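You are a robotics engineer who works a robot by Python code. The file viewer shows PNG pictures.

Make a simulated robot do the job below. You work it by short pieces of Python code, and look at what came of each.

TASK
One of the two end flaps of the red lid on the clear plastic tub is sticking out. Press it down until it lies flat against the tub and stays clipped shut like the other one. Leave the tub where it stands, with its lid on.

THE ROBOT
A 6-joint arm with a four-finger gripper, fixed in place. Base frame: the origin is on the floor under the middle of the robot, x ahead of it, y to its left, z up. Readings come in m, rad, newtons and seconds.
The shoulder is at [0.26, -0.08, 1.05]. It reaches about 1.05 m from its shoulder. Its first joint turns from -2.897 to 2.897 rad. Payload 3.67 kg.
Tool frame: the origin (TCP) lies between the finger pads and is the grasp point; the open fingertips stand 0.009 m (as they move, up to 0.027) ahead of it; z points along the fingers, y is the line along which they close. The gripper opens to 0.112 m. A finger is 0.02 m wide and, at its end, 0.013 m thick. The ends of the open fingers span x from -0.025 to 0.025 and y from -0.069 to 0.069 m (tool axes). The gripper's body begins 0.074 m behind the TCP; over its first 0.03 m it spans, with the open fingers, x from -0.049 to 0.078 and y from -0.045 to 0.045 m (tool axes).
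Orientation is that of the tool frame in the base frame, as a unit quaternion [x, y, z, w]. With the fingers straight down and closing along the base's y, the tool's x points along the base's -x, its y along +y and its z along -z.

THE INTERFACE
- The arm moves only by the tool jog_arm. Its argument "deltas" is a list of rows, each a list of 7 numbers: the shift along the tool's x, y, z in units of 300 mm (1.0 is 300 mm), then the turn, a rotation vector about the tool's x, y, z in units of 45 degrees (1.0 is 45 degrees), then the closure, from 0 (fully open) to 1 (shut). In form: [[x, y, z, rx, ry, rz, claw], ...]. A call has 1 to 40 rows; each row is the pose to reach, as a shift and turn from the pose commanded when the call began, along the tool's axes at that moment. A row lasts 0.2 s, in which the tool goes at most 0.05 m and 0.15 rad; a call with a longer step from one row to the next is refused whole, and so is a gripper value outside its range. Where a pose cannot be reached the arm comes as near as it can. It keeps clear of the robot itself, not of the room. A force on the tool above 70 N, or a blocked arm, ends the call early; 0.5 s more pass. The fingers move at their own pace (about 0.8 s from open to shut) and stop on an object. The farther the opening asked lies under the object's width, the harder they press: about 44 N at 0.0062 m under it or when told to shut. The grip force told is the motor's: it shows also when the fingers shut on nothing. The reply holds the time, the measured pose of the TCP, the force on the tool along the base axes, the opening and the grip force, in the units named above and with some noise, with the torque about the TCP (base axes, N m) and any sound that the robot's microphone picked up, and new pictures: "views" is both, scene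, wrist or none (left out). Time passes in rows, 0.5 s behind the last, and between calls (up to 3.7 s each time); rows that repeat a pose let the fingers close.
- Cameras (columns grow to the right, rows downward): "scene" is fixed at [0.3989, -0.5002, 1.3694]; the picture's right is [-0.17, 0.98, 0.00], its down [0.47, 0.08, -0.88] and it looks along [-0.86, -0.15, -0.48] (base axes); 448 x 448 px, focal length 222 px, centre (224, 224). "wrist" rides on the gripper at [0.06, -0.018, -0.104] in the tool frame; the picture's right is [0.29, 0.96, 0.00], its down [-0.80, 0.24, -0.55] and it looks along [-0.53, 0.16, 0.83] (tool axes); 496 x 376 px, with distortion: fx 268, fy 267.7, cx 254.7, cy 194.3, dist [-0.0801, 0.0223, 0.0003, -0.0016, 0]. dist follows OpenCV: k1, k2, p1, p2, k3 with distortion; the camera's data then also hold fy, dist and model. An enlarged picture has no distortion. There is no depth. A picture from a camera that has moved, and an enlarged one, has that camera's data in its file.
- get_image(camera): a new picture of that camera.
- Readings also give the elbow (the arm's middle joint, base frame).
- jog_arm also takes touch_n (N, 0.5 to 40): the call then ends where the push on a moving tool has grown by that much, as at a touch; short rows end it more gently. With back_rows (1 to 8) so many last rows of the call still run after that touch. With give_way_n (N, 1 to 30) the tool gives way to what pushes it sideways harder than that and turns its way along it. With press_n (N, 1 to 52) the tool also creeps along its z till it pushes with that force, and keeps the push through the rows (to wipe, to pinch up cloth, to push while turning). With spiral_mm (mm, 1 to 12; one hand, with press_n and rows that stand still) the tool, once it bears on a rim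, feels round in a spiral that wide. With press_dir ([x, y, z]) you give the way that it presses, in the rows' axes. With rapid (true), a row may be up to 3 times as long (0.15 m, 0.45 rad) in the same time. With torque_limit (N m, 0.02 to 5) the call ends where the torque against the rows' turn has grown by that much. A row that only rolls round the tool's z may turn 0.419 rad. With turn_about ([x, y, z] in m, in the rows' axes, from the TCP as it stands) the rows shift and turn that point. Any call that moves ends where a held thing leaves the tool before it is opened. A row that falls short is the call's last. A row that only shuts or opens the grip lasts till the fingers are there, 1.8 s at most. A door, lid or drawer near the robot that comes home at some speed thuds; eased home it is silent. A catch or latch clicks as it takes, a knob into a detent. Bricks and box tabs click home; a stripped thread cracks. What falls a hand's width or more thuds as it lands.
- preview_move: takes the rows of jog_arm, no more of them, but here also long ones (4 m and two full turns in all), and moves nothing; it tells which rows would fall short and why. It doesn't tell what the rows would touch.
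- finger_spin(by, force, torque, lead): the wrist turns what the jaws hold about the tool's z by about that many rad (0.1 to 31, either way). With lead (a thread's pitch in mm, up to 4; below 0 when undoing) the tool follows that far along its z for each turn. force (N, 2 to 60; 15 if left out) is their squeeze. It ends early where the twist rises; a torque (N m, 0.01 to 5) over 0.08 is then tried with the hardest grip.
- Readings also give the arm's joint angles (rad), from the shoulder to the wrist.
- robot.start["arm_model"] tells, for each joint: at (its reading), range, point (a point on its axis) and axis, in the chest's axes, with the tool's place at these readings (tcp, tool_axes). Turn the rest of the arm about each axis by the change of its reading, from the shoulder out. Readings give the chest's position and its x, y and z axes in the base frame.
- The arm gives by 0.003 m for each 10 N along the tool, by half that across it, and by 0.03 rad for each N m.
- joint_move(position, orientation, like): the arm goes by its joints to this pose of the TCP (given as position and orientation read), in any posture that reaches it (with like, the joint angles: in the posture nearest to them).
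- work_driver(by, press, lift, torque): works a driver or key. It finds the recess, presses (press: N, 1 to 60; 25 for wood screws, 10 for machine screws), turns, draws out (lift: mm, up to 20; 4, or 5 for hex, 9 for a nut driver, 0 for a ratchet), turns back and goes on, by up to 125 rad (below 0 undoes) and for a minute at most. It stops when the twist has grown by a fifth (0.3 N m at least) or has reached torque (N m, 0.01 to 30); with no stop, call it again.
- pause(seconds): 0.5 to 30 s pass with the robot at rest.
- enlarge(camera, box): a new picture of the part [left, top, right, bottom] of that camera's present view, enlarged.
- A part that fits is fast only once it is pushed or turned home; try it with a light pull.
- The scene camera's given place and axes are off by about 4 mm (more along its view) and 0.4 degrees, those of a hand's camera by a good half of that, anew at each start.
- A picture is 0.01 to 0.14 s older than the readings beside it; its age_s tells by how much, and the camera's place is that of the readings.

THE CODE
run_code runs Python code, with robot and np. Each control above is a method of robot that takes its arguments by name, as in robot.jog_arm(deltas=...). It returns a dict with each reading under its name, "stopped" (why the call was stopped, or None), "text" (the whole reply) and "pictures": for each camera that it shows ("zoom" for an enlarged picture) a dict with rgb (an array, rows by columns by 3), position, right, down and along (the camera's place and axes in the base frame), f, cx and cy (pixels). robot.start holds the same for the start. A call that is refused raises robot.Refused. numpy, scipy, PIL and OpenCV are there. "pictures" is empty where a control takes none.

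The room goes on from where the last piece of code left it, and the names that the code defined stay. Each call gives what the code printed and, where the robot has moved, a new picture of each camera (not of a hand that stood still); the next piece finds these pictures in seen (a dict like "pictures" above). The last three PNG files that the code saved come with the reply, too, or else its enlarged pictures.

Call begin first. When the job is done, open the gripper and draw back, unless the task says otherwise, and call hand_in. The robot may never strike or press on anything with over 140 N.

Request:
begin()

```text
The code runs in /workdir/runs/start0.
clock: 0.0
position: [-0.2213, -0.4807, 1.0238]
orientation: [-0.001, 1.0, 0.001, 0.0]
wrist_force: [0.4, -0.1, 0.3]
torque: [-0.03, 0.04, 0.0]
gripper_width: 0.112
grasp_force: 0.1
joint angles: [2.339, 0.572, 0.0, 1.435, 0.0, 1.134, -2.339]
elbow: [0.0763, -0.2703, 1.3842]
chest position: [0.2612, -0.0014, 1.0483]
chest axes: [[1.0, 0.0, -0.0005], [0.0, 1.0, 0.0016], [0.0005, -0.0016, 1.0]]
at 0 s; pictures: scene, wrist
```

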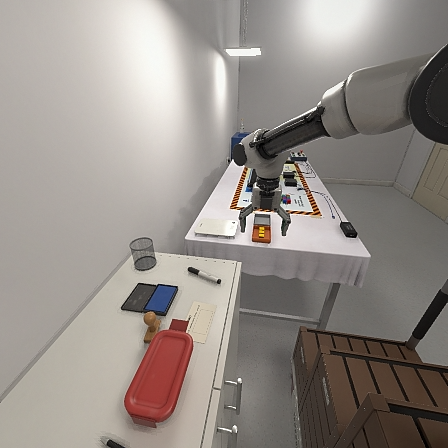

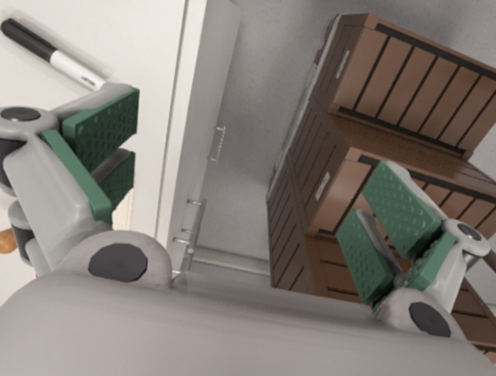

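```python
print(robot.start.keys())
print(robot.start['arm_model'])
for k,v in robot.start['pictures'].items():
    print(k,{a:(b if a!='rgb' else b.shape) for a,b in v.items()})
r=robot.enlarge(camera='scene',box=[100,290,240,440])
print(r['text'])
r=robot.enlarge(camera='scene',box=[135,300,215,370])
r=robot.enlarge(camera='scene',box=[110,370,190,440])
```

```text
dict_keys(['stopped', 'text', 'clock', 'position', 'orientation', 'wrist_force', 'torque', 'gripper_width', 'grasp_force', 'joint angles', 'elbow', 'chest position', 'chest axes', 'pictures', 'arm_model'])
{'at': [2.33909, 0.57229, 0.0, 1.43501, 0.00017, 1.13394, -2.33892], 'range': [[-2.86234, 2.86234], [-1.46608, 2.05949], [0.0, 0.0], [0.03491, 2.56563], [-2.86234, 2.86234], [-2.00713, 2.00713], [-3.00197, 3.00197]], 'point': [[-0.0005, -0.0786, -0.149], [-0.0005, -0.0784, 0.001], [-0.0485, -0.1277, 0.108], [-0.1837, -0.2672, 0.336], [-0.2712, -0.3578, 0.3215], [-0.4817, -0.4767, 0.2135], [-0.4817, -0.4768, 0.1435]], 'axis': [[0.0005, -0.0016, -1.0], [0.7192, -0.6949, 0.0014], [0.0, 0.0, 0.0], [0.7192, -0.6949, 0.0014], [-0.6295, -0.6524, -0.4221], [0.7191, -0.6949, 0.0016], [0.0003, -0.0019, -1.0]], 'slides': [False, False, False, False, False, False, False], 'tcp': [-0.4817, -0.4771, -0.023], 'tool_axes': [[-1.0, 0.0001, -0.0003], [0.0001, 1.0, -0.0019], [0.0003, -0.0019, -1.0]]}
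scene {'position': array([ 0.3989, -0.5002,  1.3694]), 'right': array([-0.1744,  0.9847,  0.    ]), 'down': array([ 0.4749,  0.0841, -0.876 ]), 'along': array([-0.8626, -0.1528, -0.4823]), 'f': 222.2, 'cx': 224.0, 'cy': 224.0, 'age_s': 0.04, 'rgb': (448, 448, 3)}
wrist {'position': array([-0.2814, -0.4989,  1.1278]), 'right': array([-0.2878,  0.9577,  0.0019]), 'down': array([0.797 , 0.2384, 0.5549]), 'along': array([ 0.531 ,  0.1612, -0.8319]), 'f': 268.0, 'cx': 254.7, 'cy': 194.3, 'fy': 267.7, 'dist': array([-0.0801,  0.0223,  0.0003, -0.0016,  0.    ]), 'model': 'radial', 'age_s': 0.034, 'rgb': (376, 496, 3)}
2.99 times; it has an f, cx and cy of its own
at 0 s; pictures: 002_zoom.png, 003_zoom.png, 004_zoom.png
```

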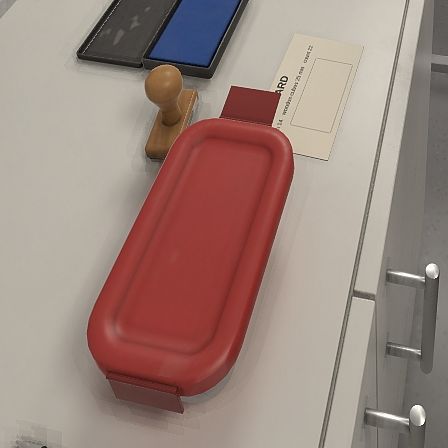

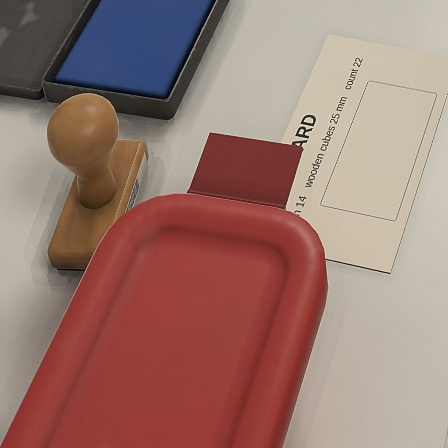

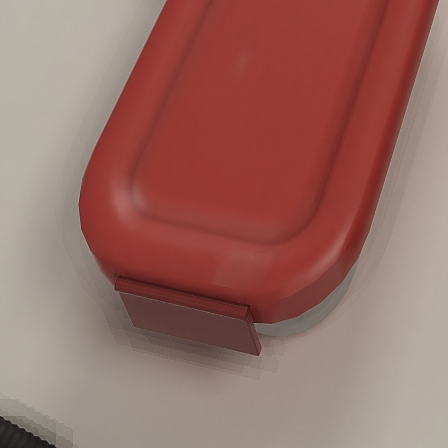

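```python
import cv2
from PIL import Image
from scipy.spatial.transform import Rotation as R
def ray(p,uv):
    u,v=uv
    if 'dist' in p and p.get('dist') is not None:
        K=np.array([[p['f'],0,p['cx']],[0,p.get('fy',p['f']),p['cy']],[0,0,1]])
        x,y=cv2.undistortPoints(np.array([[[u,v]]],float),K,np.array(p['dist']))[0,0]
    else:
        x,y=(u-p['cx'])/p['f'],(v-p['cy'])/p.get('fy',p['f'])
    d=p['right']*x+p['down']*y+p['along']
    return np.array(p['position']),d/np.linalg.norm(d)
def tri(*obs):
    A=np.zeros((3,3));b=np.zeros(3);rs=[]
    for p,uv in obs:
        o,d=ray(p,uv);M=np.eye(3)-np.outer(d,d);A+=M;b+=M@o;rs.append((o,M))
    x=np.linalg.solve(A,b)
    return x,[float(np.linalg.norm(M@(x-o))) for o,M in rs]
def onz(p,uv,z):
    o,d=ray(p,uv);return o+d*(z-o[2])/d[2]
def proj(p,X):
    X=np.array(X,float)-p['position']
    x,y,z=X@p['right'],X@p['down'],X@p['along']
    x/=z;y/=z
    if 'dist' in p and p.get('dist') is not None:
        k1,k2,p1,p2,k3=p['dist'];r2=x*x+y*y
        s=1+k1*r2+k2*r2*r2+k3*r2**3
        x,y=x*s+2*p1*x*y+p2*(r2+2*x*x),y*s+p1*(r2+2*y*y)+2*p2*x*y
    return np.array([p['cx']+p['f']*x,p['cy']+p.get('fy',p['f'])*y])
np.set_printoptions(precision=4,suppress=True)
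S0=robot.start['pictures']['scene'];W0=robot.start['pictures']['wrist']
print(tri((S0,(189,269)),(W0,(5,24))))
print(tri((S0,(220,282)),(W0,(112,88))))
z=robot.enlarge(camera='scene',box=[170,240,250,320])
z=robot.enlarge(camera='scene',box=[0,200,248,448])
```

```text
(array([-0.2125, -0.7402,  0.8229]), [0.0008964612102286997, 0.0008964612102286305])
(array([-0.1755, -0.6241,  0.8186]), [0.008848118568885283, 0.008848118568885182])
at 0 s; pictures: 005_zoom.png, 006_zoom.png
```

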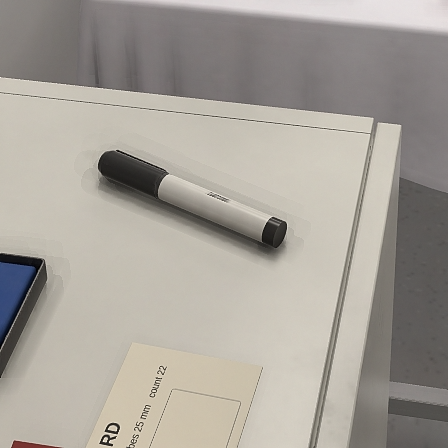

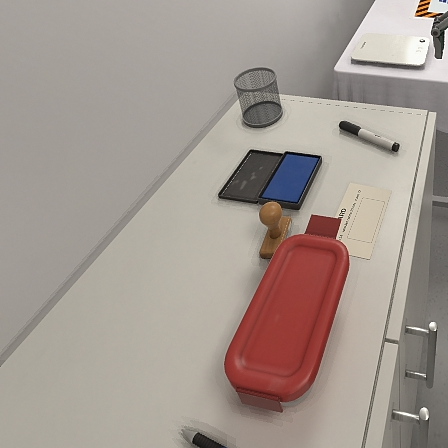

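```python
for zz in (0.85,0.87,0.89):
    print(zz,[onz(S0,uv,zz) for uv in [(179,320),(177,331),(145,418)]])
cur={'p':np.array(robot.start['position']),'R':R.from_quat(robot.start['orientation']),'g':0.0}
last=robot.start
def upd(r):
    global last
    last=r
    cur['p']=np.array(r['position']);cur['R']=R.from_quat(r['orientation'])
def rows_to(p,Rn=None,g=None,step=0.04,astep=0.12,hold=0):
    p0,R0=cur['p'],cur['R']
    if Rn is None: Rn=R0
    if g is None: g=cur['g']
    d=R0.inv().apply(np.array(p)-p0); rv=(R0.inv()*Rn).as_rotvec()
    n=int(max(1,np.ceil(np.linalg.norm(d)/step),np.ceil(np.linalg.norm(rv)/astep)))
    rows=[list(d*i/n/0.3)+list(rv*i/n/(np.pi/4))+[g] for i in range(1,n+1)]
    rows+= [rows[-1]]*hold
    return [[float(x) for x in r] for r in rows]
def show(r):
    print('t',r['clock'],'p',np.array(r['position']),'q',np.array(r['orientation']),'F',r['wrist_force'],'T',r['torque'],'w',r['gripper_width'],'gf',r['grasp_force'],'stop',r['stopped'])
def move(p,Rn=None,g=None,step=0.04,astep=0.12,hold=0,verbose=True,**kw):
    rows=rows_to(p,Rn,g,step,astep,hold)
    r=robot.jog_arm(deltas=rows,**kw)
    if g is not None: cur['g']=g
    upd(r)
    if verbose: show(r)
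    return r
Rdown=R.from_quat([0,1,0,0])
print(robot.preview_move(deltas=rows_to([-0.08,-0.66,1.04],Rdown))['text'])
r=move([-0.08,-0.66,1.04],Rdown)
print(r['text'])
```

```text
0.85 [array([ 0.0235, -0.6908,  0.85  ]), array([ 0.0559, -0.6844,  0.85  ]), array([ 0.2382, -0.6791,  0.85  ])]
0.87 [array([ 0.038 , -0.6835,  0.87  ]), array([ 0.0691, -0.6773,  0.87  ]), array([ 0.2443, -0.6722,  0.87  ])]
0.89 [array([ 0.0524, -0.6761,  0.89  ]), array([ 0.0823, -0.6702,  0.89  ]), array([ 0.2505, -0.6653,  0.89  ])]
every row is in reach
t 2.4 p [-0.0808 -0.6566  1.0422] q [-0.001  1.     0.001 -0.001] F [-0.8, 0.1, -0.8] T [-0.03, 0.0, 0.03] w 0.112 gf 0.1 stop None
clock: 2.4
position: [-0.0808, -0.6566, 1.0422]
orientation: [-0.001, 1.0, 0.001, -0.001]
wrist_force: [-0.8, 0.1, -0.8]
torque: [-0.03, 0.0, 0.03]
gripper_width: 0.112
grasp_force: 0.1
joint angles: [2.002, 0.67, 0.0, 1.213, 0.0, 1.258, -2.002]
elbow: [0.1384, -0.3498, 1.3585]
joints allow a turn about the tool's z of: [4.887, -0.873]
chest position: [0.2614, -0.0019, 1.0483]
chest axes: [[1.0, 0.0001, -0.0007], [-0.0001, 1.0, 0.002], [0.0007, -0.002, 1.0]]
at 2 s; pictures: scene, wrist
```

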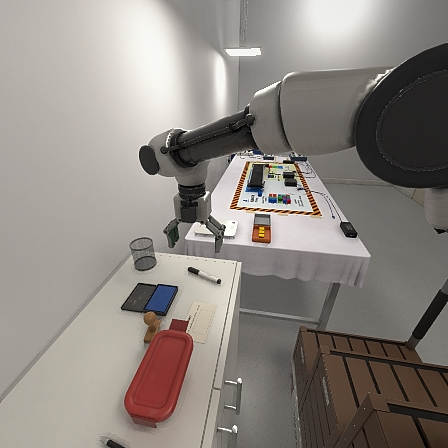

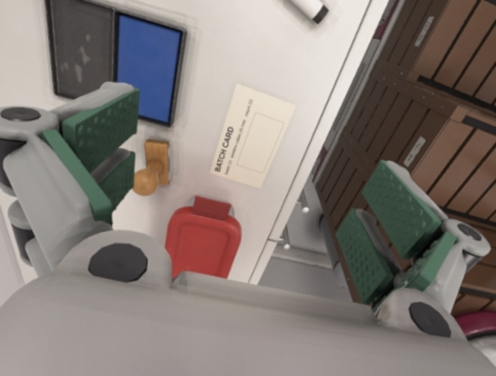

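```python
def save(p,name,scale=1):
    im=Image.fromarray(p['rgb'])
    if scale!=1: im=im.resize((im.width*scale,im.height*scale),Image.LANCZOS)
    im.save(name)
Za=robot.enlarge(camera='wrist',box=[160,180,260,256])['pictures']['zoom']
Zs=robot.enlarge(camera='scene',box=[140,300,215,375])['pictures']['zoom']
save(Za,'a.png',2);save(Zs,'s.png',2)
print({a:b for a,b in Za.items() if a!='rgb'},Za['rgb'].shape)
```

```text
{'position': array([-0.1401, -0.6753,  1.1457]), 'right': array([-0.2881,  0.9576,  0.0013]), 'down': array([0.7983, 0.2394, 0.5526]), 'along': array([ 0.5288,  0.1603, -0.8334]), 'f': 1306.4, 'cx': 468.3, 'cy': 70.3, 'age_s': 0.029} (375, 496, 3)
at 2 s; pictures: a.png, s.png
```

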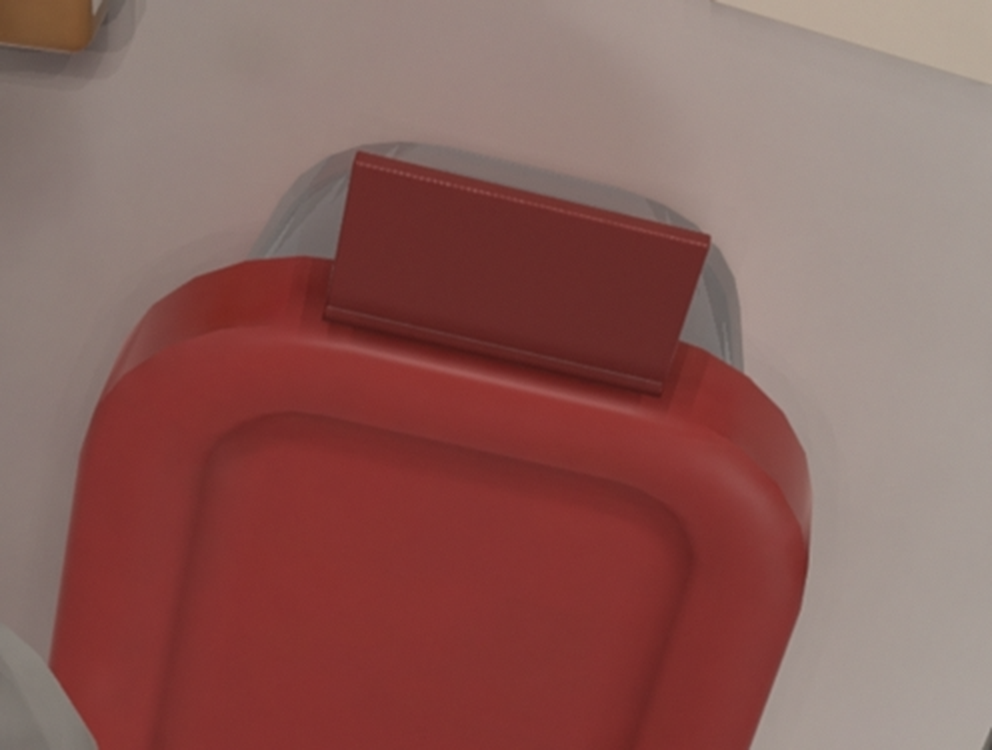

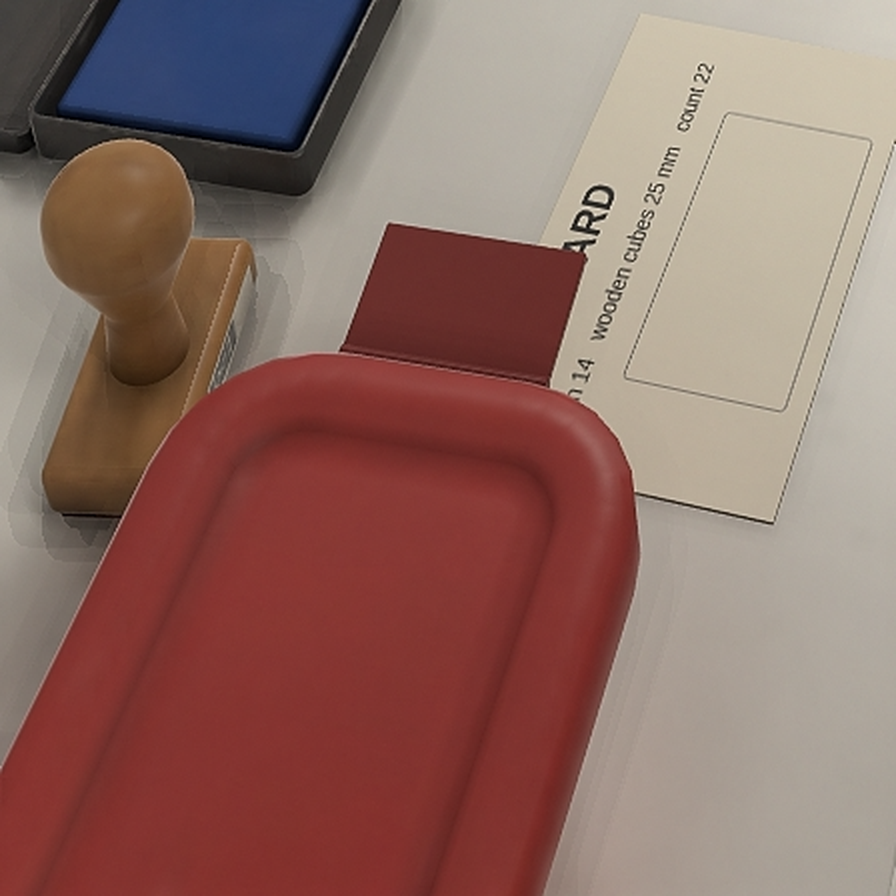

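```python
h=lambda u,v:(u/2-0.25,v/2-0.25)
print('tipL',tri((Za,h(356,162)),(Zs,h(387,224))))
print('tipR',tri((Za,h(709,246)),(Zs,h(585,252))))
print('hingeL',tri((Za,h(326,314)),(Zs,h(341,348))))
print('hingeR',tri((Za,h(661,388)),(Zs,h(550,381))))
print('card corner',tri((Za,h(715,2)),(Zs,h(480,470))))
Wb=seen['wrist']
print('card corner2',tri((Wb,(260,188)),(Zs,h(773,522))))
print('card corner3',tri((Wb,(236.5,84)),(Zs,h(640,14))))
Zs2=robot.enlarge(camera='scene',box=[115,375,190,448])['pictures']['zoom']
save(Zs2,'s2.png',2)
```

```text
tipL (array([ 0.0485, -0.6933,  0.8858]), [0.0022204939479708056, 0.0022204939479709084])
tipR (array([ 0.0479, -0.6497,  0.8864]), [0.0021297334243668385, 0.0021297334243668324])
hingeL (array([ 0.0755, -0.6932,  0.8819]), [0.0021242973337574004, 0.0021242973337572257])
hingeR (array([ 0.0749, -0.6492,  0.8817]), [0.0016521747494943435, 0.0016521747494942793])
card corner (array([ 0.0562, -0.6636,  0.823 ]), [0.01393894556702153, 0.013938945567021297])
card corner2 (array([ 0.056 , -0.61  ,  0.8177]), [0.0020774722603041193, 0.0020774722603042017])
card corner3 (array([-0.0734, -0.6791,  0.8189]), [0.0022428457869061212, 0.002242845786905852])
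at 2 s; pictures: s2.png
```

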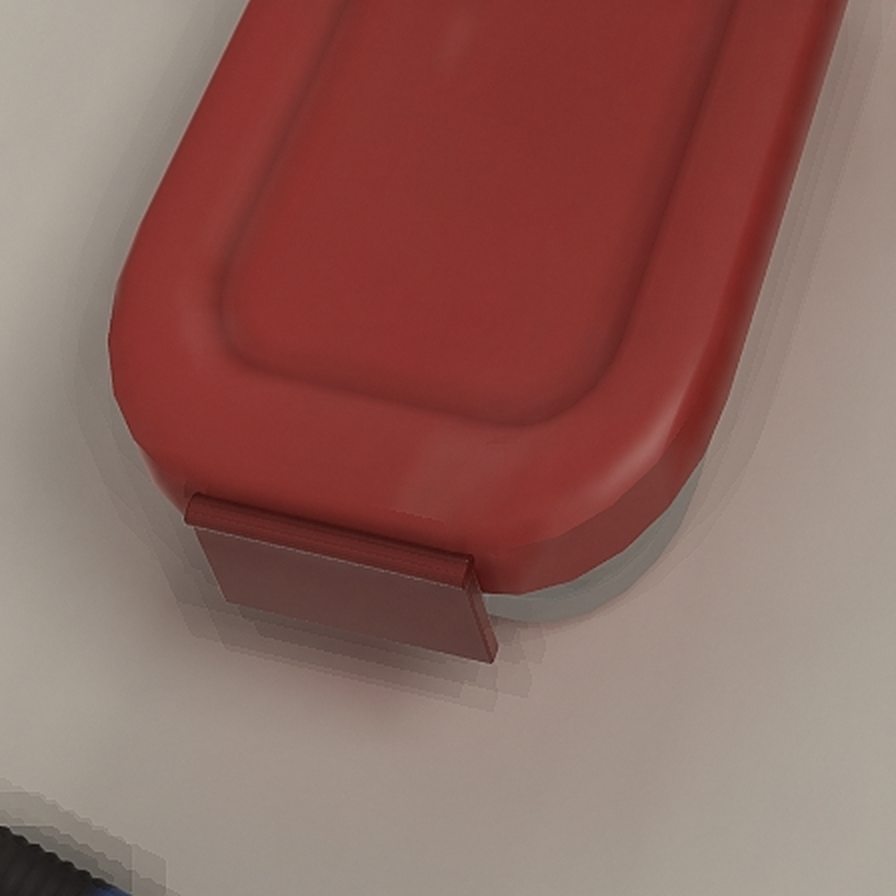

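```python
print('stamp knob',tri((Wb,(147,181)),(Zs,h(117,213))))
def Raxes(x,z):
    x=np.array(x,float);z=np.array(z,float);z/=np.linalg.norm(z);x-=z*(x@z);x/=np.linalg.norm(x)
    return R.from_matrix(np.column_stack([x,np.cross(z,x),z]))
Rside=Raxes([0,1,0],[0,0,-1])
print(robot.preview_move(deltas=rows_to([0.07,-0.60,1.03],Rside))['text'])
r=move([0.07,-0.60,1.03],Rside)
print(r['joint angles'])
a=np.radians(40)
Rlook=Raxes([0,1,0],[0,-np.sin(a),-np.cos(a)])
print(robot.preview_move(deltas=rows_to([0.09,-0.55,0.93],Rlook))['text'])
```

```text
stamp knob (array([ 0.0503, -0.7541,  0.877 ]), [0.0036435019674558792, 0.003643501967455815])
every row is in reach
t 5.6 p [ 0.0703 -0.6023  1.03  ] q [ 0.708  0.706 -0.001 -0.001] F [-0.6, 0.7, 0.2] T [0.0, -0.02, -0.01] w 0.112 gf 0.1 stop None
[1.798, 0.408, 0.0, 1.695, 0.0, 1.035, -0.223]
every row is in reach
at 6 s; pictures: scene, wrist
```

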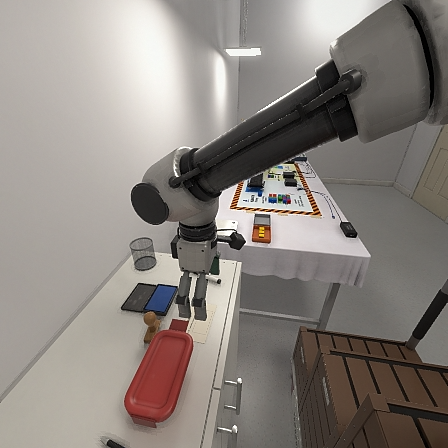

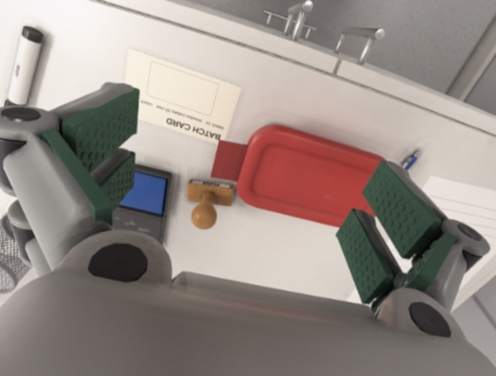

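```python
Zb=robot.enlarge(camera='wrist',box=[190,110,310,201])['pictures']['zoom']
save(Zb,'b.png',2)
r=move([0.09,-0.55,0.93],Rlook,hold=2)
print(r['joint angles'],r['elbow'])
```

```text
t 7.4 p [ 0.0901 -0.5495  0.9275] q [ 0.664  0.664 -0.243  0.242] F [-0.3, -0.9, 0.5] T [0.02, -0.02, 0.0] w 0.112 gf 0.0 stop None
[2.091, 0.325, 0.0, 2.229, 1.705, 0.33, -2.126] [0.1738, -0.2302, 1.4391]
at 7 s; pictures: scene, wrist, b.png
```

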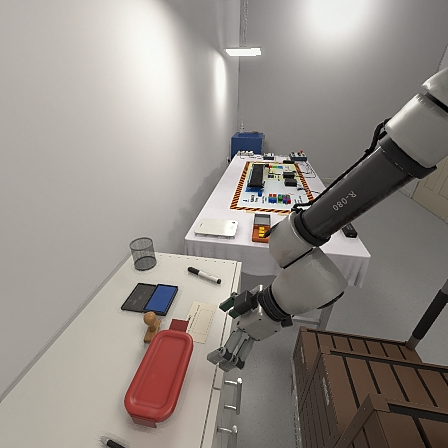

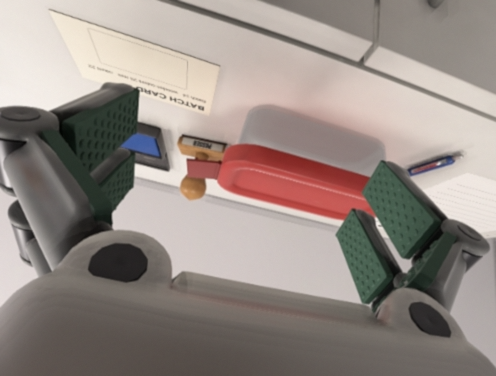

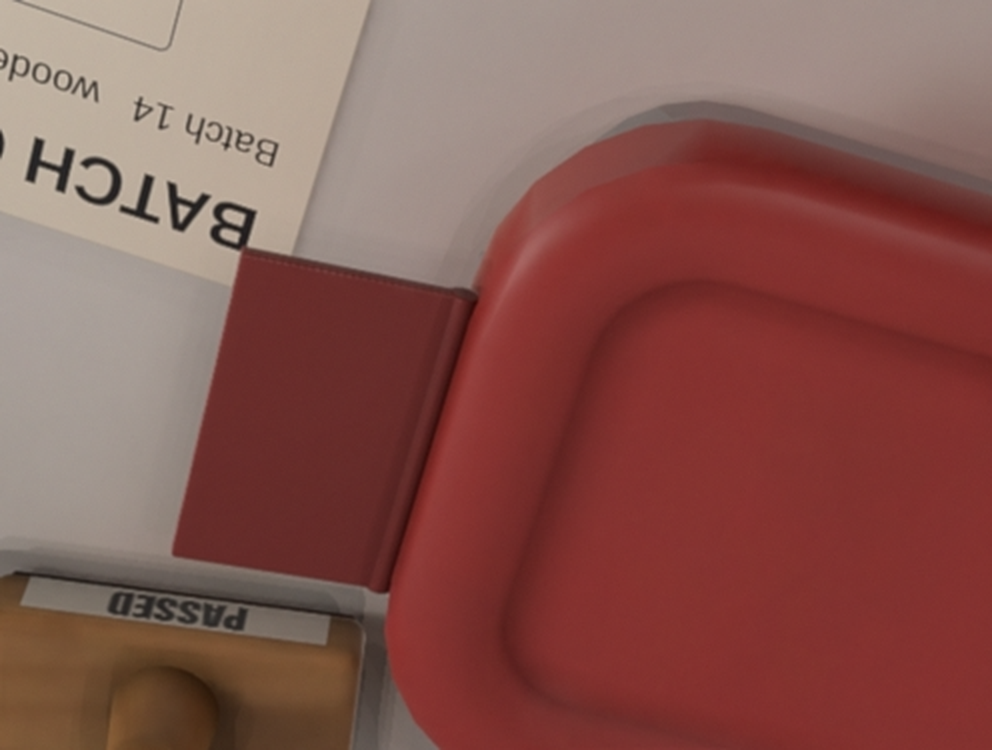

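```python
Zc=robot.enlarge(camera='wrist',box=[170,95,310,201])['pictures']['zoom']
save(Zc,'c.png',2)
Zc2=robot.enlarge(camera='wrist',box=[175,135,255,196])['pictures']['zoom']
save(Zc2,'c2.png',2)
print('tipL',tri((Za,h(356,162)),(Zb,h(174,553))))
print('tipR',tri((Za,h(709,246)),(Zb,h(242,254))))
print('hingeL',tri((Za,h(326,314)),(Zb,h(380,590))))
print('hingeR',tri((Za,h(661,388)),(Zb,h(464,295))))
```

```text
tipL (array([ 0.0483, -0.6918,  0.886 ]), [0.0008572613869489357, 0.0008572613869488114])
tipR (array([ 0.0479, -0.6485,  0.8866]), [0.0010578524286203425, 0.0010578524286202612])
hingeL (array([ 0.0756, -0.6919,  0.8819]), [0.0010487284368574494, 0.0010487284368574802])
hingeR (array([ 0.0752, -0.6483,  0.8816]), [0.0008852671156831778, 0.00088526711568294])
at 7 s; pictures: c.png, c2.png
```

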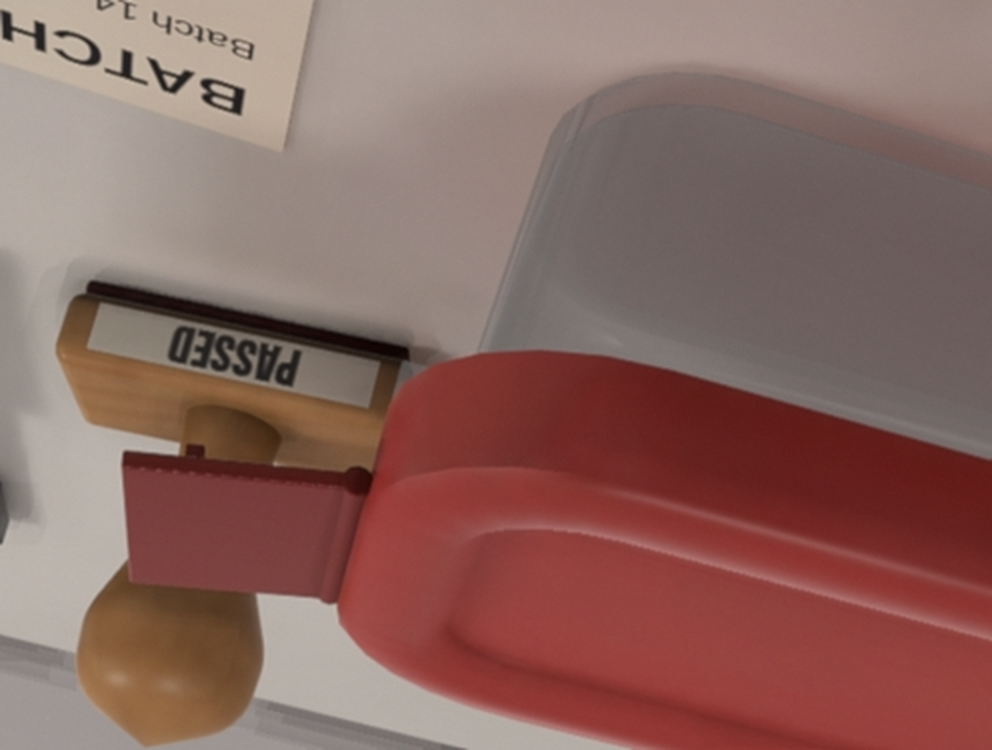

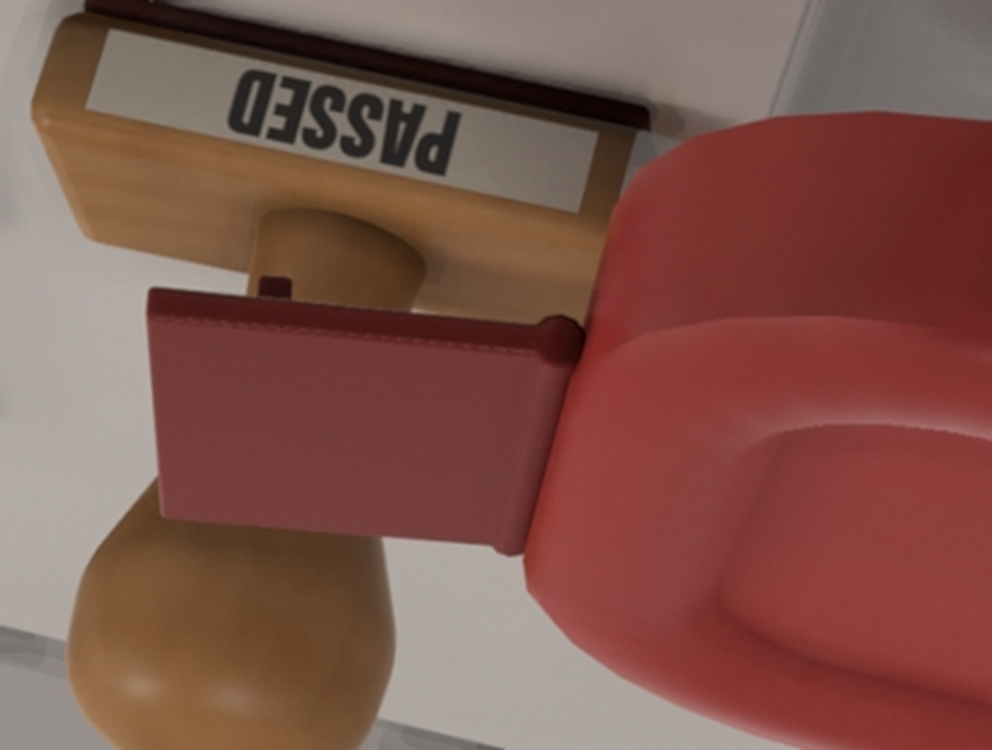

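```python
r=move([0.07,-0.60,1.02],Rside)
th=np.radians(22)
def Rt(th): return Raxes([0,1,0],[np.sin(th),0,-np.cos(th)])
YC=-0.670
print(robot.preview_move(deltas=rows_to([0.08,YC,0.96],Rt(th)))['text'])
r=move([0.08,YC,0.96],Rt(th),g=0.45,hold=4)
print(r['joint angles'],r['elbow'])
```

```text
t 9.2 p [ 0.0706 -0.6007  1.0205] q [0.708 0.706 0.001 0.002] F [-0.3, 0.1, -0.6] T [0.0, 0.02, 0.0] w 0.112 gf 0.0 stop None
every row is in reach
t 10.9 p [ 0.0804 -0.6709  0.9633] q [0.694 0.695 0.133 0.135] F [-0.2, 0.7, -0.6] T [-0.03, 0.04, 0.01] w 0.0618 gf 0.1 stop None
[1.902, 0.703, 0.0, 1.353, 0.386, 1.236, -0.489] [0.1612, -0.3685, 1.3455]
at 11 s; pictures: scene, wrist
```

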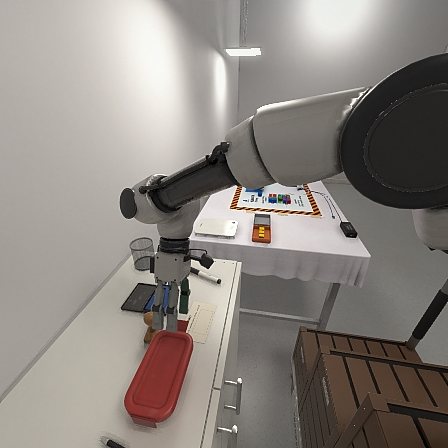

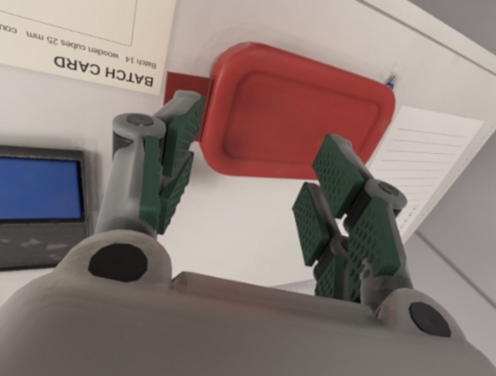

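```python
Zd=robot.enlarge(camera='wrist',box=[230,110,410,280])['pictures']['zoom']
save(Zd,'d.png',2)
Ze=robot.enlarge(camera='wrist',box=[110,60,270,220])['pictures']['zoom']
save(Ze,'e.png',2)
Zs3=robot.enlarge(camera='scene',box=[135,275,215,355])['pictures']['zoom']
save(Zs3,'s3.png',2)
print(Zd['rgb'].shape,Ze['rgb'].shape)
```

```text
(375, 496, 3) (375, 496, 3)
at 11 s; pictures: d.png, e.png, s3.png
```

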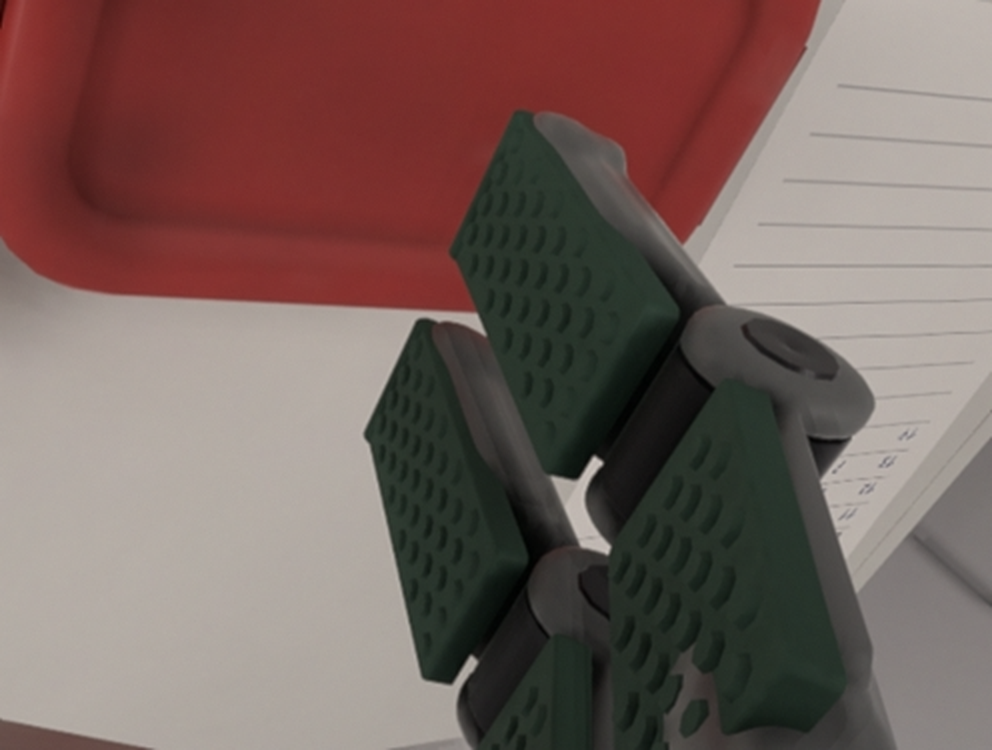

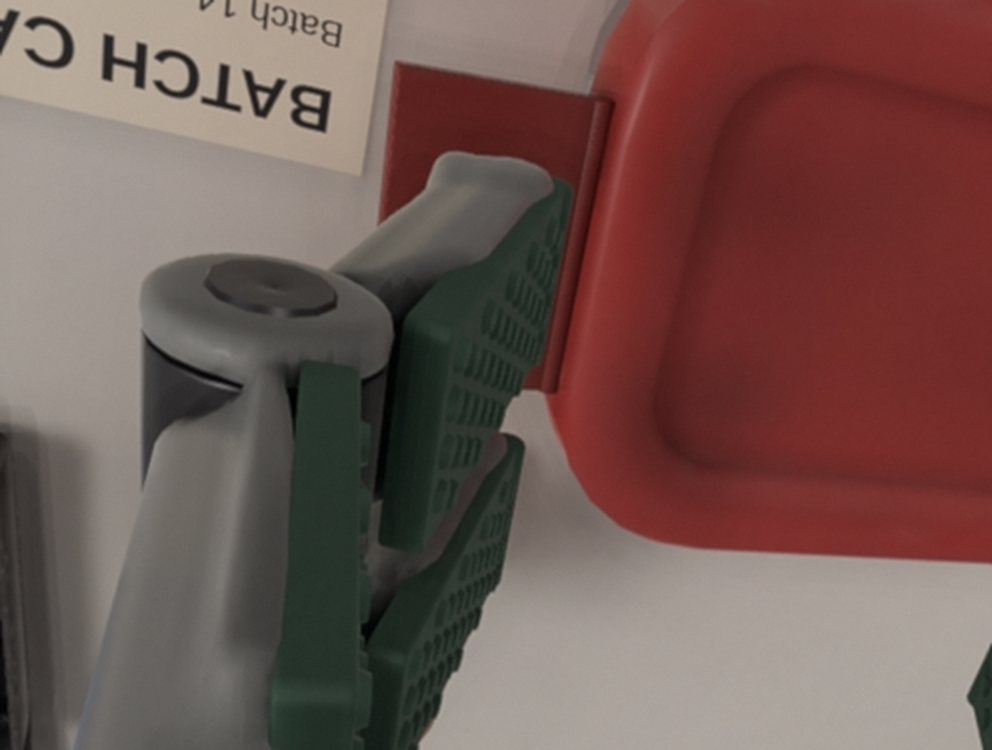

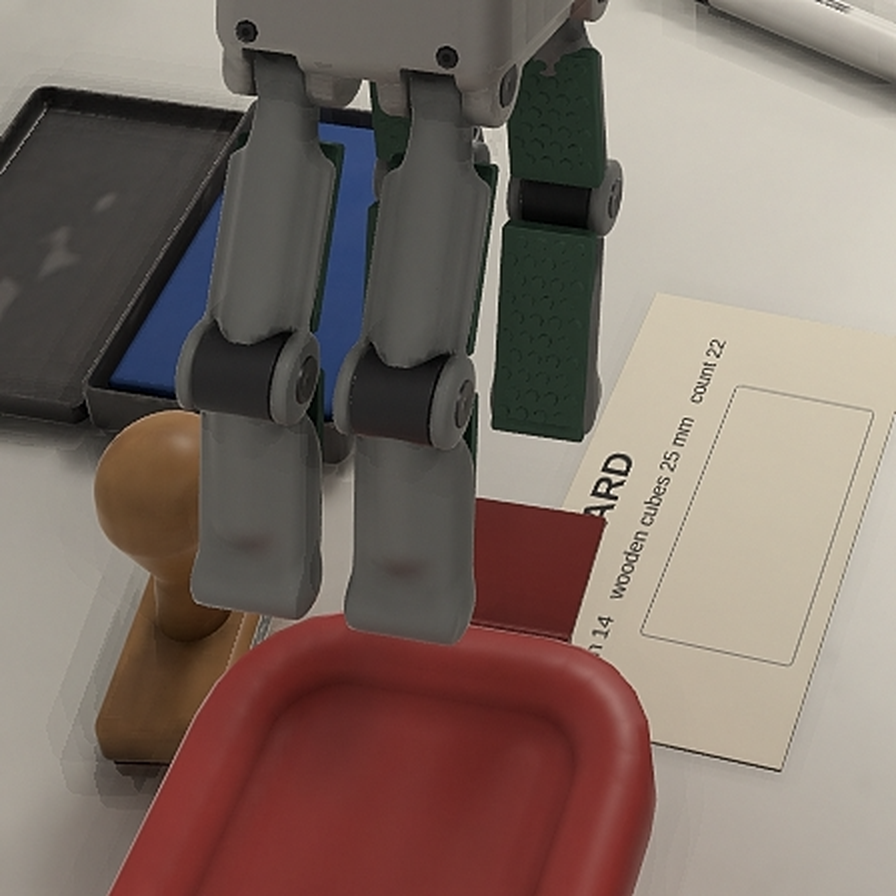

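```python
def tool_pt(p,uv,ytool):
    o,d=ray(p,uv);o=cur['R'].inv().apply(o-cur['p']);d=cur['R'].inv().apply(d)
    return o+d*(ytool-o[1])/d[1]
def tool_ptx(p,uv,xt):
    o,d=ray(p,uv);o=cur['R'].inv().apply(o-cur['p']);d=cur['R'].inv().apply(d)
    return o+d*(xt-o[0])/d[0]
for uv in [(517,112),(450,251),(418,321),(364,434)]:
    print('B',tool_pt(Zd,h(*uv),0.031))
print('A',tool_ptx(Ze,h(571,183),0.024),tool_ptx(Ze,h(524,440),-0.005))
X,e=tri((Ze,h(571,183)),(Zs3,h(582,441)));print('A tri',X,e,cur['R'].inv().apply(X-cur['p']))
print('tipR',tri((Za,h(709,246)),(Zb,h(242,254)),(Ze,h(399,65))))
print('recess corner R',tri((Za,h(681,508)),(Zb,h(622,308)),(Ze,h(745,92))))
print('recess corner L',tri((Za,h(228,430)),(Zb,h(515,672)),(Ze,h(670,450))))
print('card corner',tri((Zb,h(287,303)),(Zc,h(283,151)),(Ze,h(361,175))))
```

```text
B [0.023  0.031  0.0249]
B [0.0036 0.031  0.0255]
B [-0.007   0.031   0.0252]
B [-0.0265  0.031   0.0256]
A [ 0.024  -0.0312  0.0231] [-0.005  -0.0311  0.0227]
A tri [ 0.061  -0.6487  0.9269] [0.0007427453027706846, 0.000742745302770735] [ 0.0223 -0.0315  0.0265]
tipR (array([ 0.0483, -0.6489,  0.8865]), [0.001501231799092666, 0.0006292067496761483, 0.0008915703675603353])
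recess corner R (array([ 0.0936, -0.6426,  0.8845]), [0.002773078342946885, 0.0014660076832034687, 0.0013123180140284158])
recess corner L (array([ 0.0975, -0.7005,  0.8824]), [0.0005065743663542889, 0.0004542498223997592, 0.0009558640675360241])
card corner (array([ 0.0543, -0.685 ,  0.8185]), [0.001027880617348873, 0.0008891644097052168, 0.00017476649665119733])
at 11 s; pictures: none, as the robot has not moved
```

```python
TZ=0.025
def AB():
    w=last['gripper_width']
    return cur['p']+cur['R'].apply([0,-w/2,TZ]),cur['p']+cur['R'].apply([0,w/2,TZ])
def pA(x,z,th,w): return np.array([x,YC,z])-Rt(th).apply([0,-w/2,TZ])
def pB(x,z,th,w): return np.array([x,YC,z])-Rt(th).apply([0,w/2,TZ])
def extra(r):
    t=r['text'].split('\n')
    keys=('clock','position','orientation','wrist_force','torque','gripper_width','grasp_force','joint angles','elbow','chest','joints allow')
    for l in t:
        if not l.startswith(keys): print('  >>',l)
w=0.0618
r=move(pA(0.060,0.900,th,w),Rt(th),step=0.01,hold=4);print(AB());extra(r)
r=robot.pause(seconds=1.0);upd(r);show(r)
r=move(pA(0.060,0.876,th,w),Rt(th),step=0.002,hold=4,touch_n=4);print(AB());extra(r)
```

```text
t 12.4 p [ 0.0782 -0.669   0.9316] q [0.694 0.694 0.137 0.136] F [0.2, -0.4, 0.7] T [0.02, 0.0, 0.02] w 0.0618 gf 0.2 stop None
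(array([ 0.0591, -0.669 ,  0.8968]), array([ 0.1163, -0.669 ,  0.9202]))
  >> mean force: [0.15, -0.13, 0.04]
t 13.4 p [ 0.0782 -0.6689  0.9317] q [0.694 0.694 0.137 0.136] F [0.2, -0.8, 0.8] T [0.0, -0.01, 0.0] w 0.0618 gf 0.0 stop None
t 16.6 p [ 0.0801 -0.6703  0.9118] q [0.694 0.694 0.137 0.136] F [0.1, 0.5, 0.5] T [0.01, 0.04, -0.02] w 0.0618 gf 0.1 stop None
(array([ 0.061 , -0.6703,  0.877 ]), array([ 0.1182, -0.6703,  0.9004]))
  >> mean force: [0.0, -0.21, 0.21]
at 17 s; pictures: scene, wrist
```

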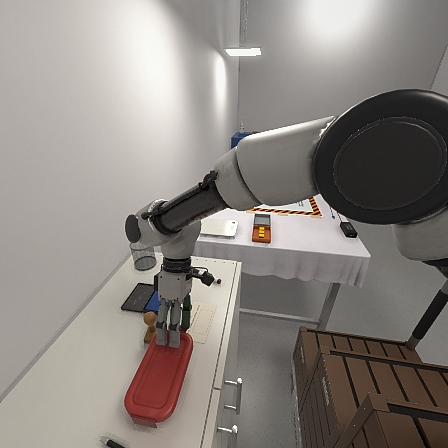

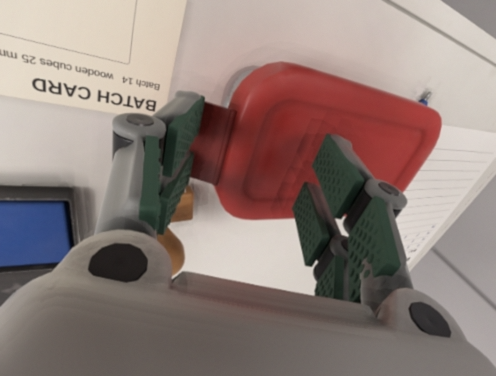

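```python
r=move(pA(0.063,0.866,th,w),Rt(th),step=0.002,hold=4,touch_n=4);print(AB());extra(r)
Z=robot.enlarge(camera='wrist',box=[150,50,330,220])['pictures']['zoom'];save(Z,'f.png',2)
if not r['stopped']:
    r=move(pA(0.063,0.856,th,w),Rt(th),step=0.001,hold=4,touch_n=4);print(AB());extra(r)
Z=robot.enlarge(camera='wrist',box=[150,50,330,220])['pictures']['zoom'];save(Z,'g.png',2)
```

```text
t 18.8 p [ 0.082  -0.6693  0.8998] q [0.694 0.695 0.133 0.133] F [0.1, -0.1, 0.2] T [0.0, 0.03, 0.0] w 0.0618 gf 0.0 stop None
(array([ 0.0625, -0.6693,  0.8652]), array([ 0.12  , -0.6693,  0.888 ]))
  >> mean force: [-0.04, 0.2, 0.23]
t 21.2 p [ 0.082  -0.6698  0.8946] q [0.694 0.695 0.134 0.133] F [-0.4, -0.7, 0.6] T [-0.02, -0.06, -0.01] w 0.0622 gf 0.5 stop stopped in row 9: the force on the tool changed by as much as was asked; the commanded pose now lies on the row's line, as far along as the tool got
(array([ 0.0624, -0.6698,  0.8599]), array([ 0.1202, -0.6697,  0.8829]))
  >> stopped in row 9: the force on the tool changed by as much as was asked; the commanded pose now lies on the row's line, as far along as the tool got
at 21 s; pictures: scene, wrist, f.png, g.png
```

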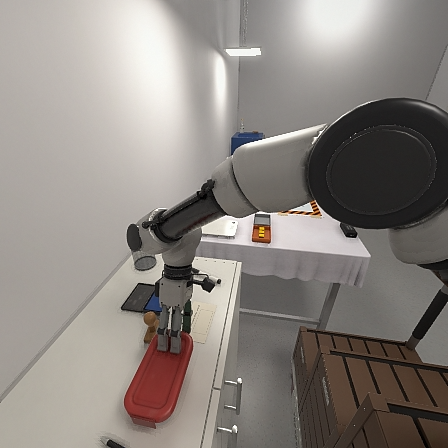

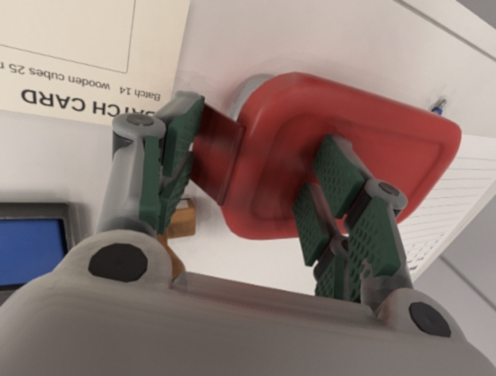

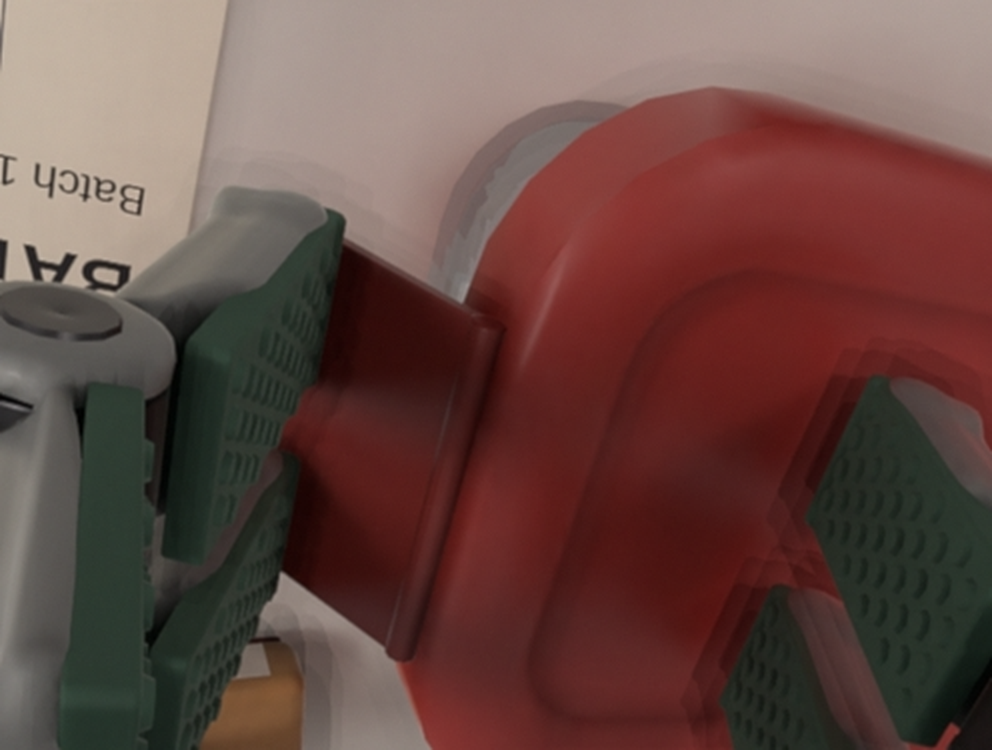

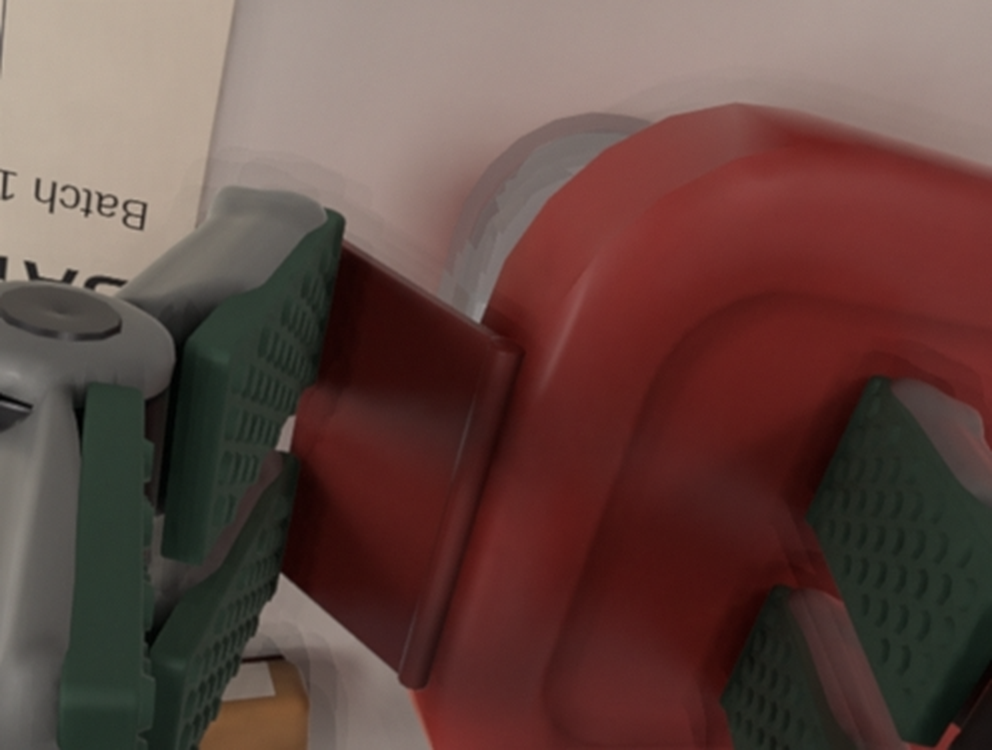

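```python
def rel(db=(0,0,0),dt=(0,0,0),g=None,n=1,hold=4,**kw):
    d=cur['R'].inv().apply(np.array(db,float))+np.array(dt,float)
    g0=cur['g']; g1=g0 if g is None else g
    rows=[[float(x) for x in d*i/n/0.3]+[0,0,0,float(g1)] for i in range(1,n+1)]
    rows+=[rows[-1]]*hold
    r=robot.jog_arm(deltas=rows,**kw);cur['g']=g1;upd(r);show(r);print(AB());extra(r)
    return r
r=rel(db=(0,0,-0.002),n=2)
r=rel(db=(0,0,-0.001),n=1)
Z=robot.enlarge(camera='wrist',box=[150,50,330,220])['pictures']['zoom'];save(Z,'f.png',2)
```

```text
t 22.5 p [ 0.0831 -0.6702  0.8947] q [0.693 0.695 0.135 0.135] F [-1.3, 0.5, 4.0] T [-0.02, -0.16, 0.05] w 0.0622 gf 0.9 stop None
(array([ 0.0636, -0.6703,  0.8599]), array([ 0.1213, -0.6701,  0.8832]))
  >> mean force: [-0.78, 0.66, 3.71]
t 23.6 p [ 0.083  -0.6702  0.8945] q [0.693 0.695 0.137 0.135] F [-1.2, 0.5, 5.5] T [0.01, -0.24, 0.03] w 0.0622 gf 1.8 stop None
(array([ 0.0636, -0.6702,  0.8596]), array([ 0.1212, -0.67  ,  0.8831]))
  >> mean force: [-0.9, 0.53, 6.26]
at 24 s; pictures: scene, wrist, f.png
```

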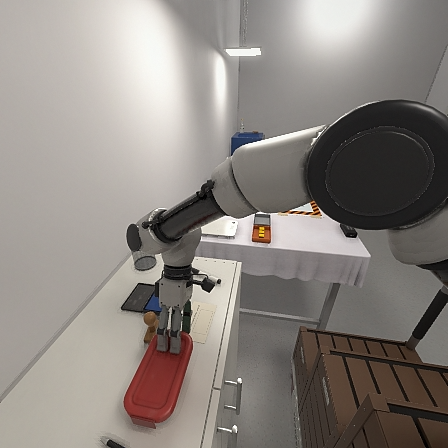

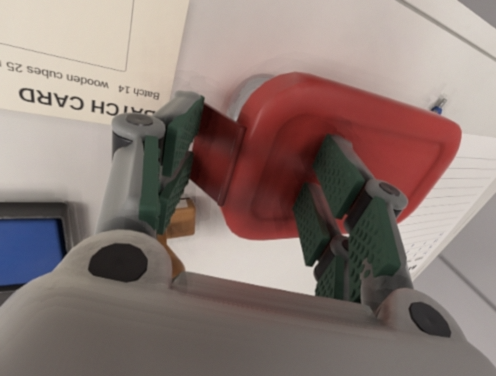

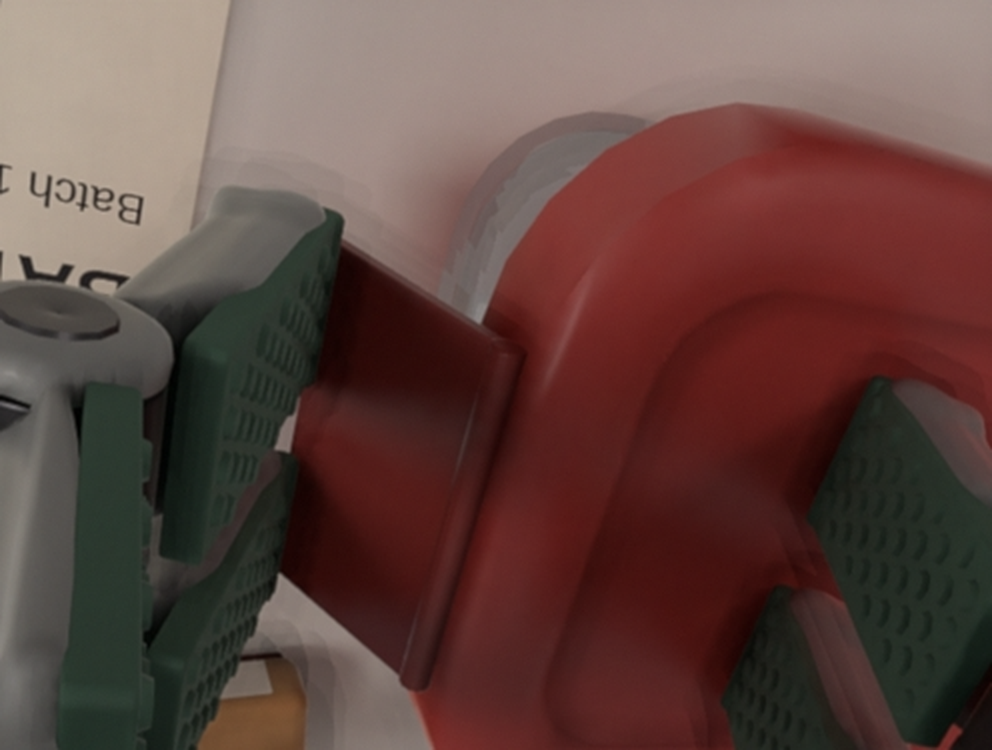

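```python
r=rel(db=(0,0,-0.0015),n=1)
r=rel(dt=(0,0.0025,0),g=0.495,n=1,hold=5)
Z=robot.enlarge(camera='wrist',box=[150,50,330,220])['pictures']['zoom'];save(Z,'f.png',2)
```

```text
t 24.7 p [ 0.082  -0.6699  0.8942] q [0.693 0.695 0.137 0.136] F [0.9, 1.4, 8.5] T [0.04, -0.31, 0.09] w 0.0625 gf 3.2 stop None
(array([ 0.0625, -0.6699,  0.8592]), array([ 0.1204, -0.6698,  0.8829]))
  >> mean force: [1.37, 1.55, 8.42]
t 26.6 p [ 0.0845 -0.6706  0.8957] q [0.692 0.695 0.137 0.138] F [2.5, -1.3, 10.1] T [0.01, -0.41, -0.05] w 0.0571 gf 3.7 stop None
(array([ 0.0676, -0.6707,  0.8617]), array([ 0.1204, -0.6705,  0.8835]))
  >> mean force: [1.82, 1.01, 10.41]
  >> heard: click
at 27 s; pictures: scene, wrist, f.png
```

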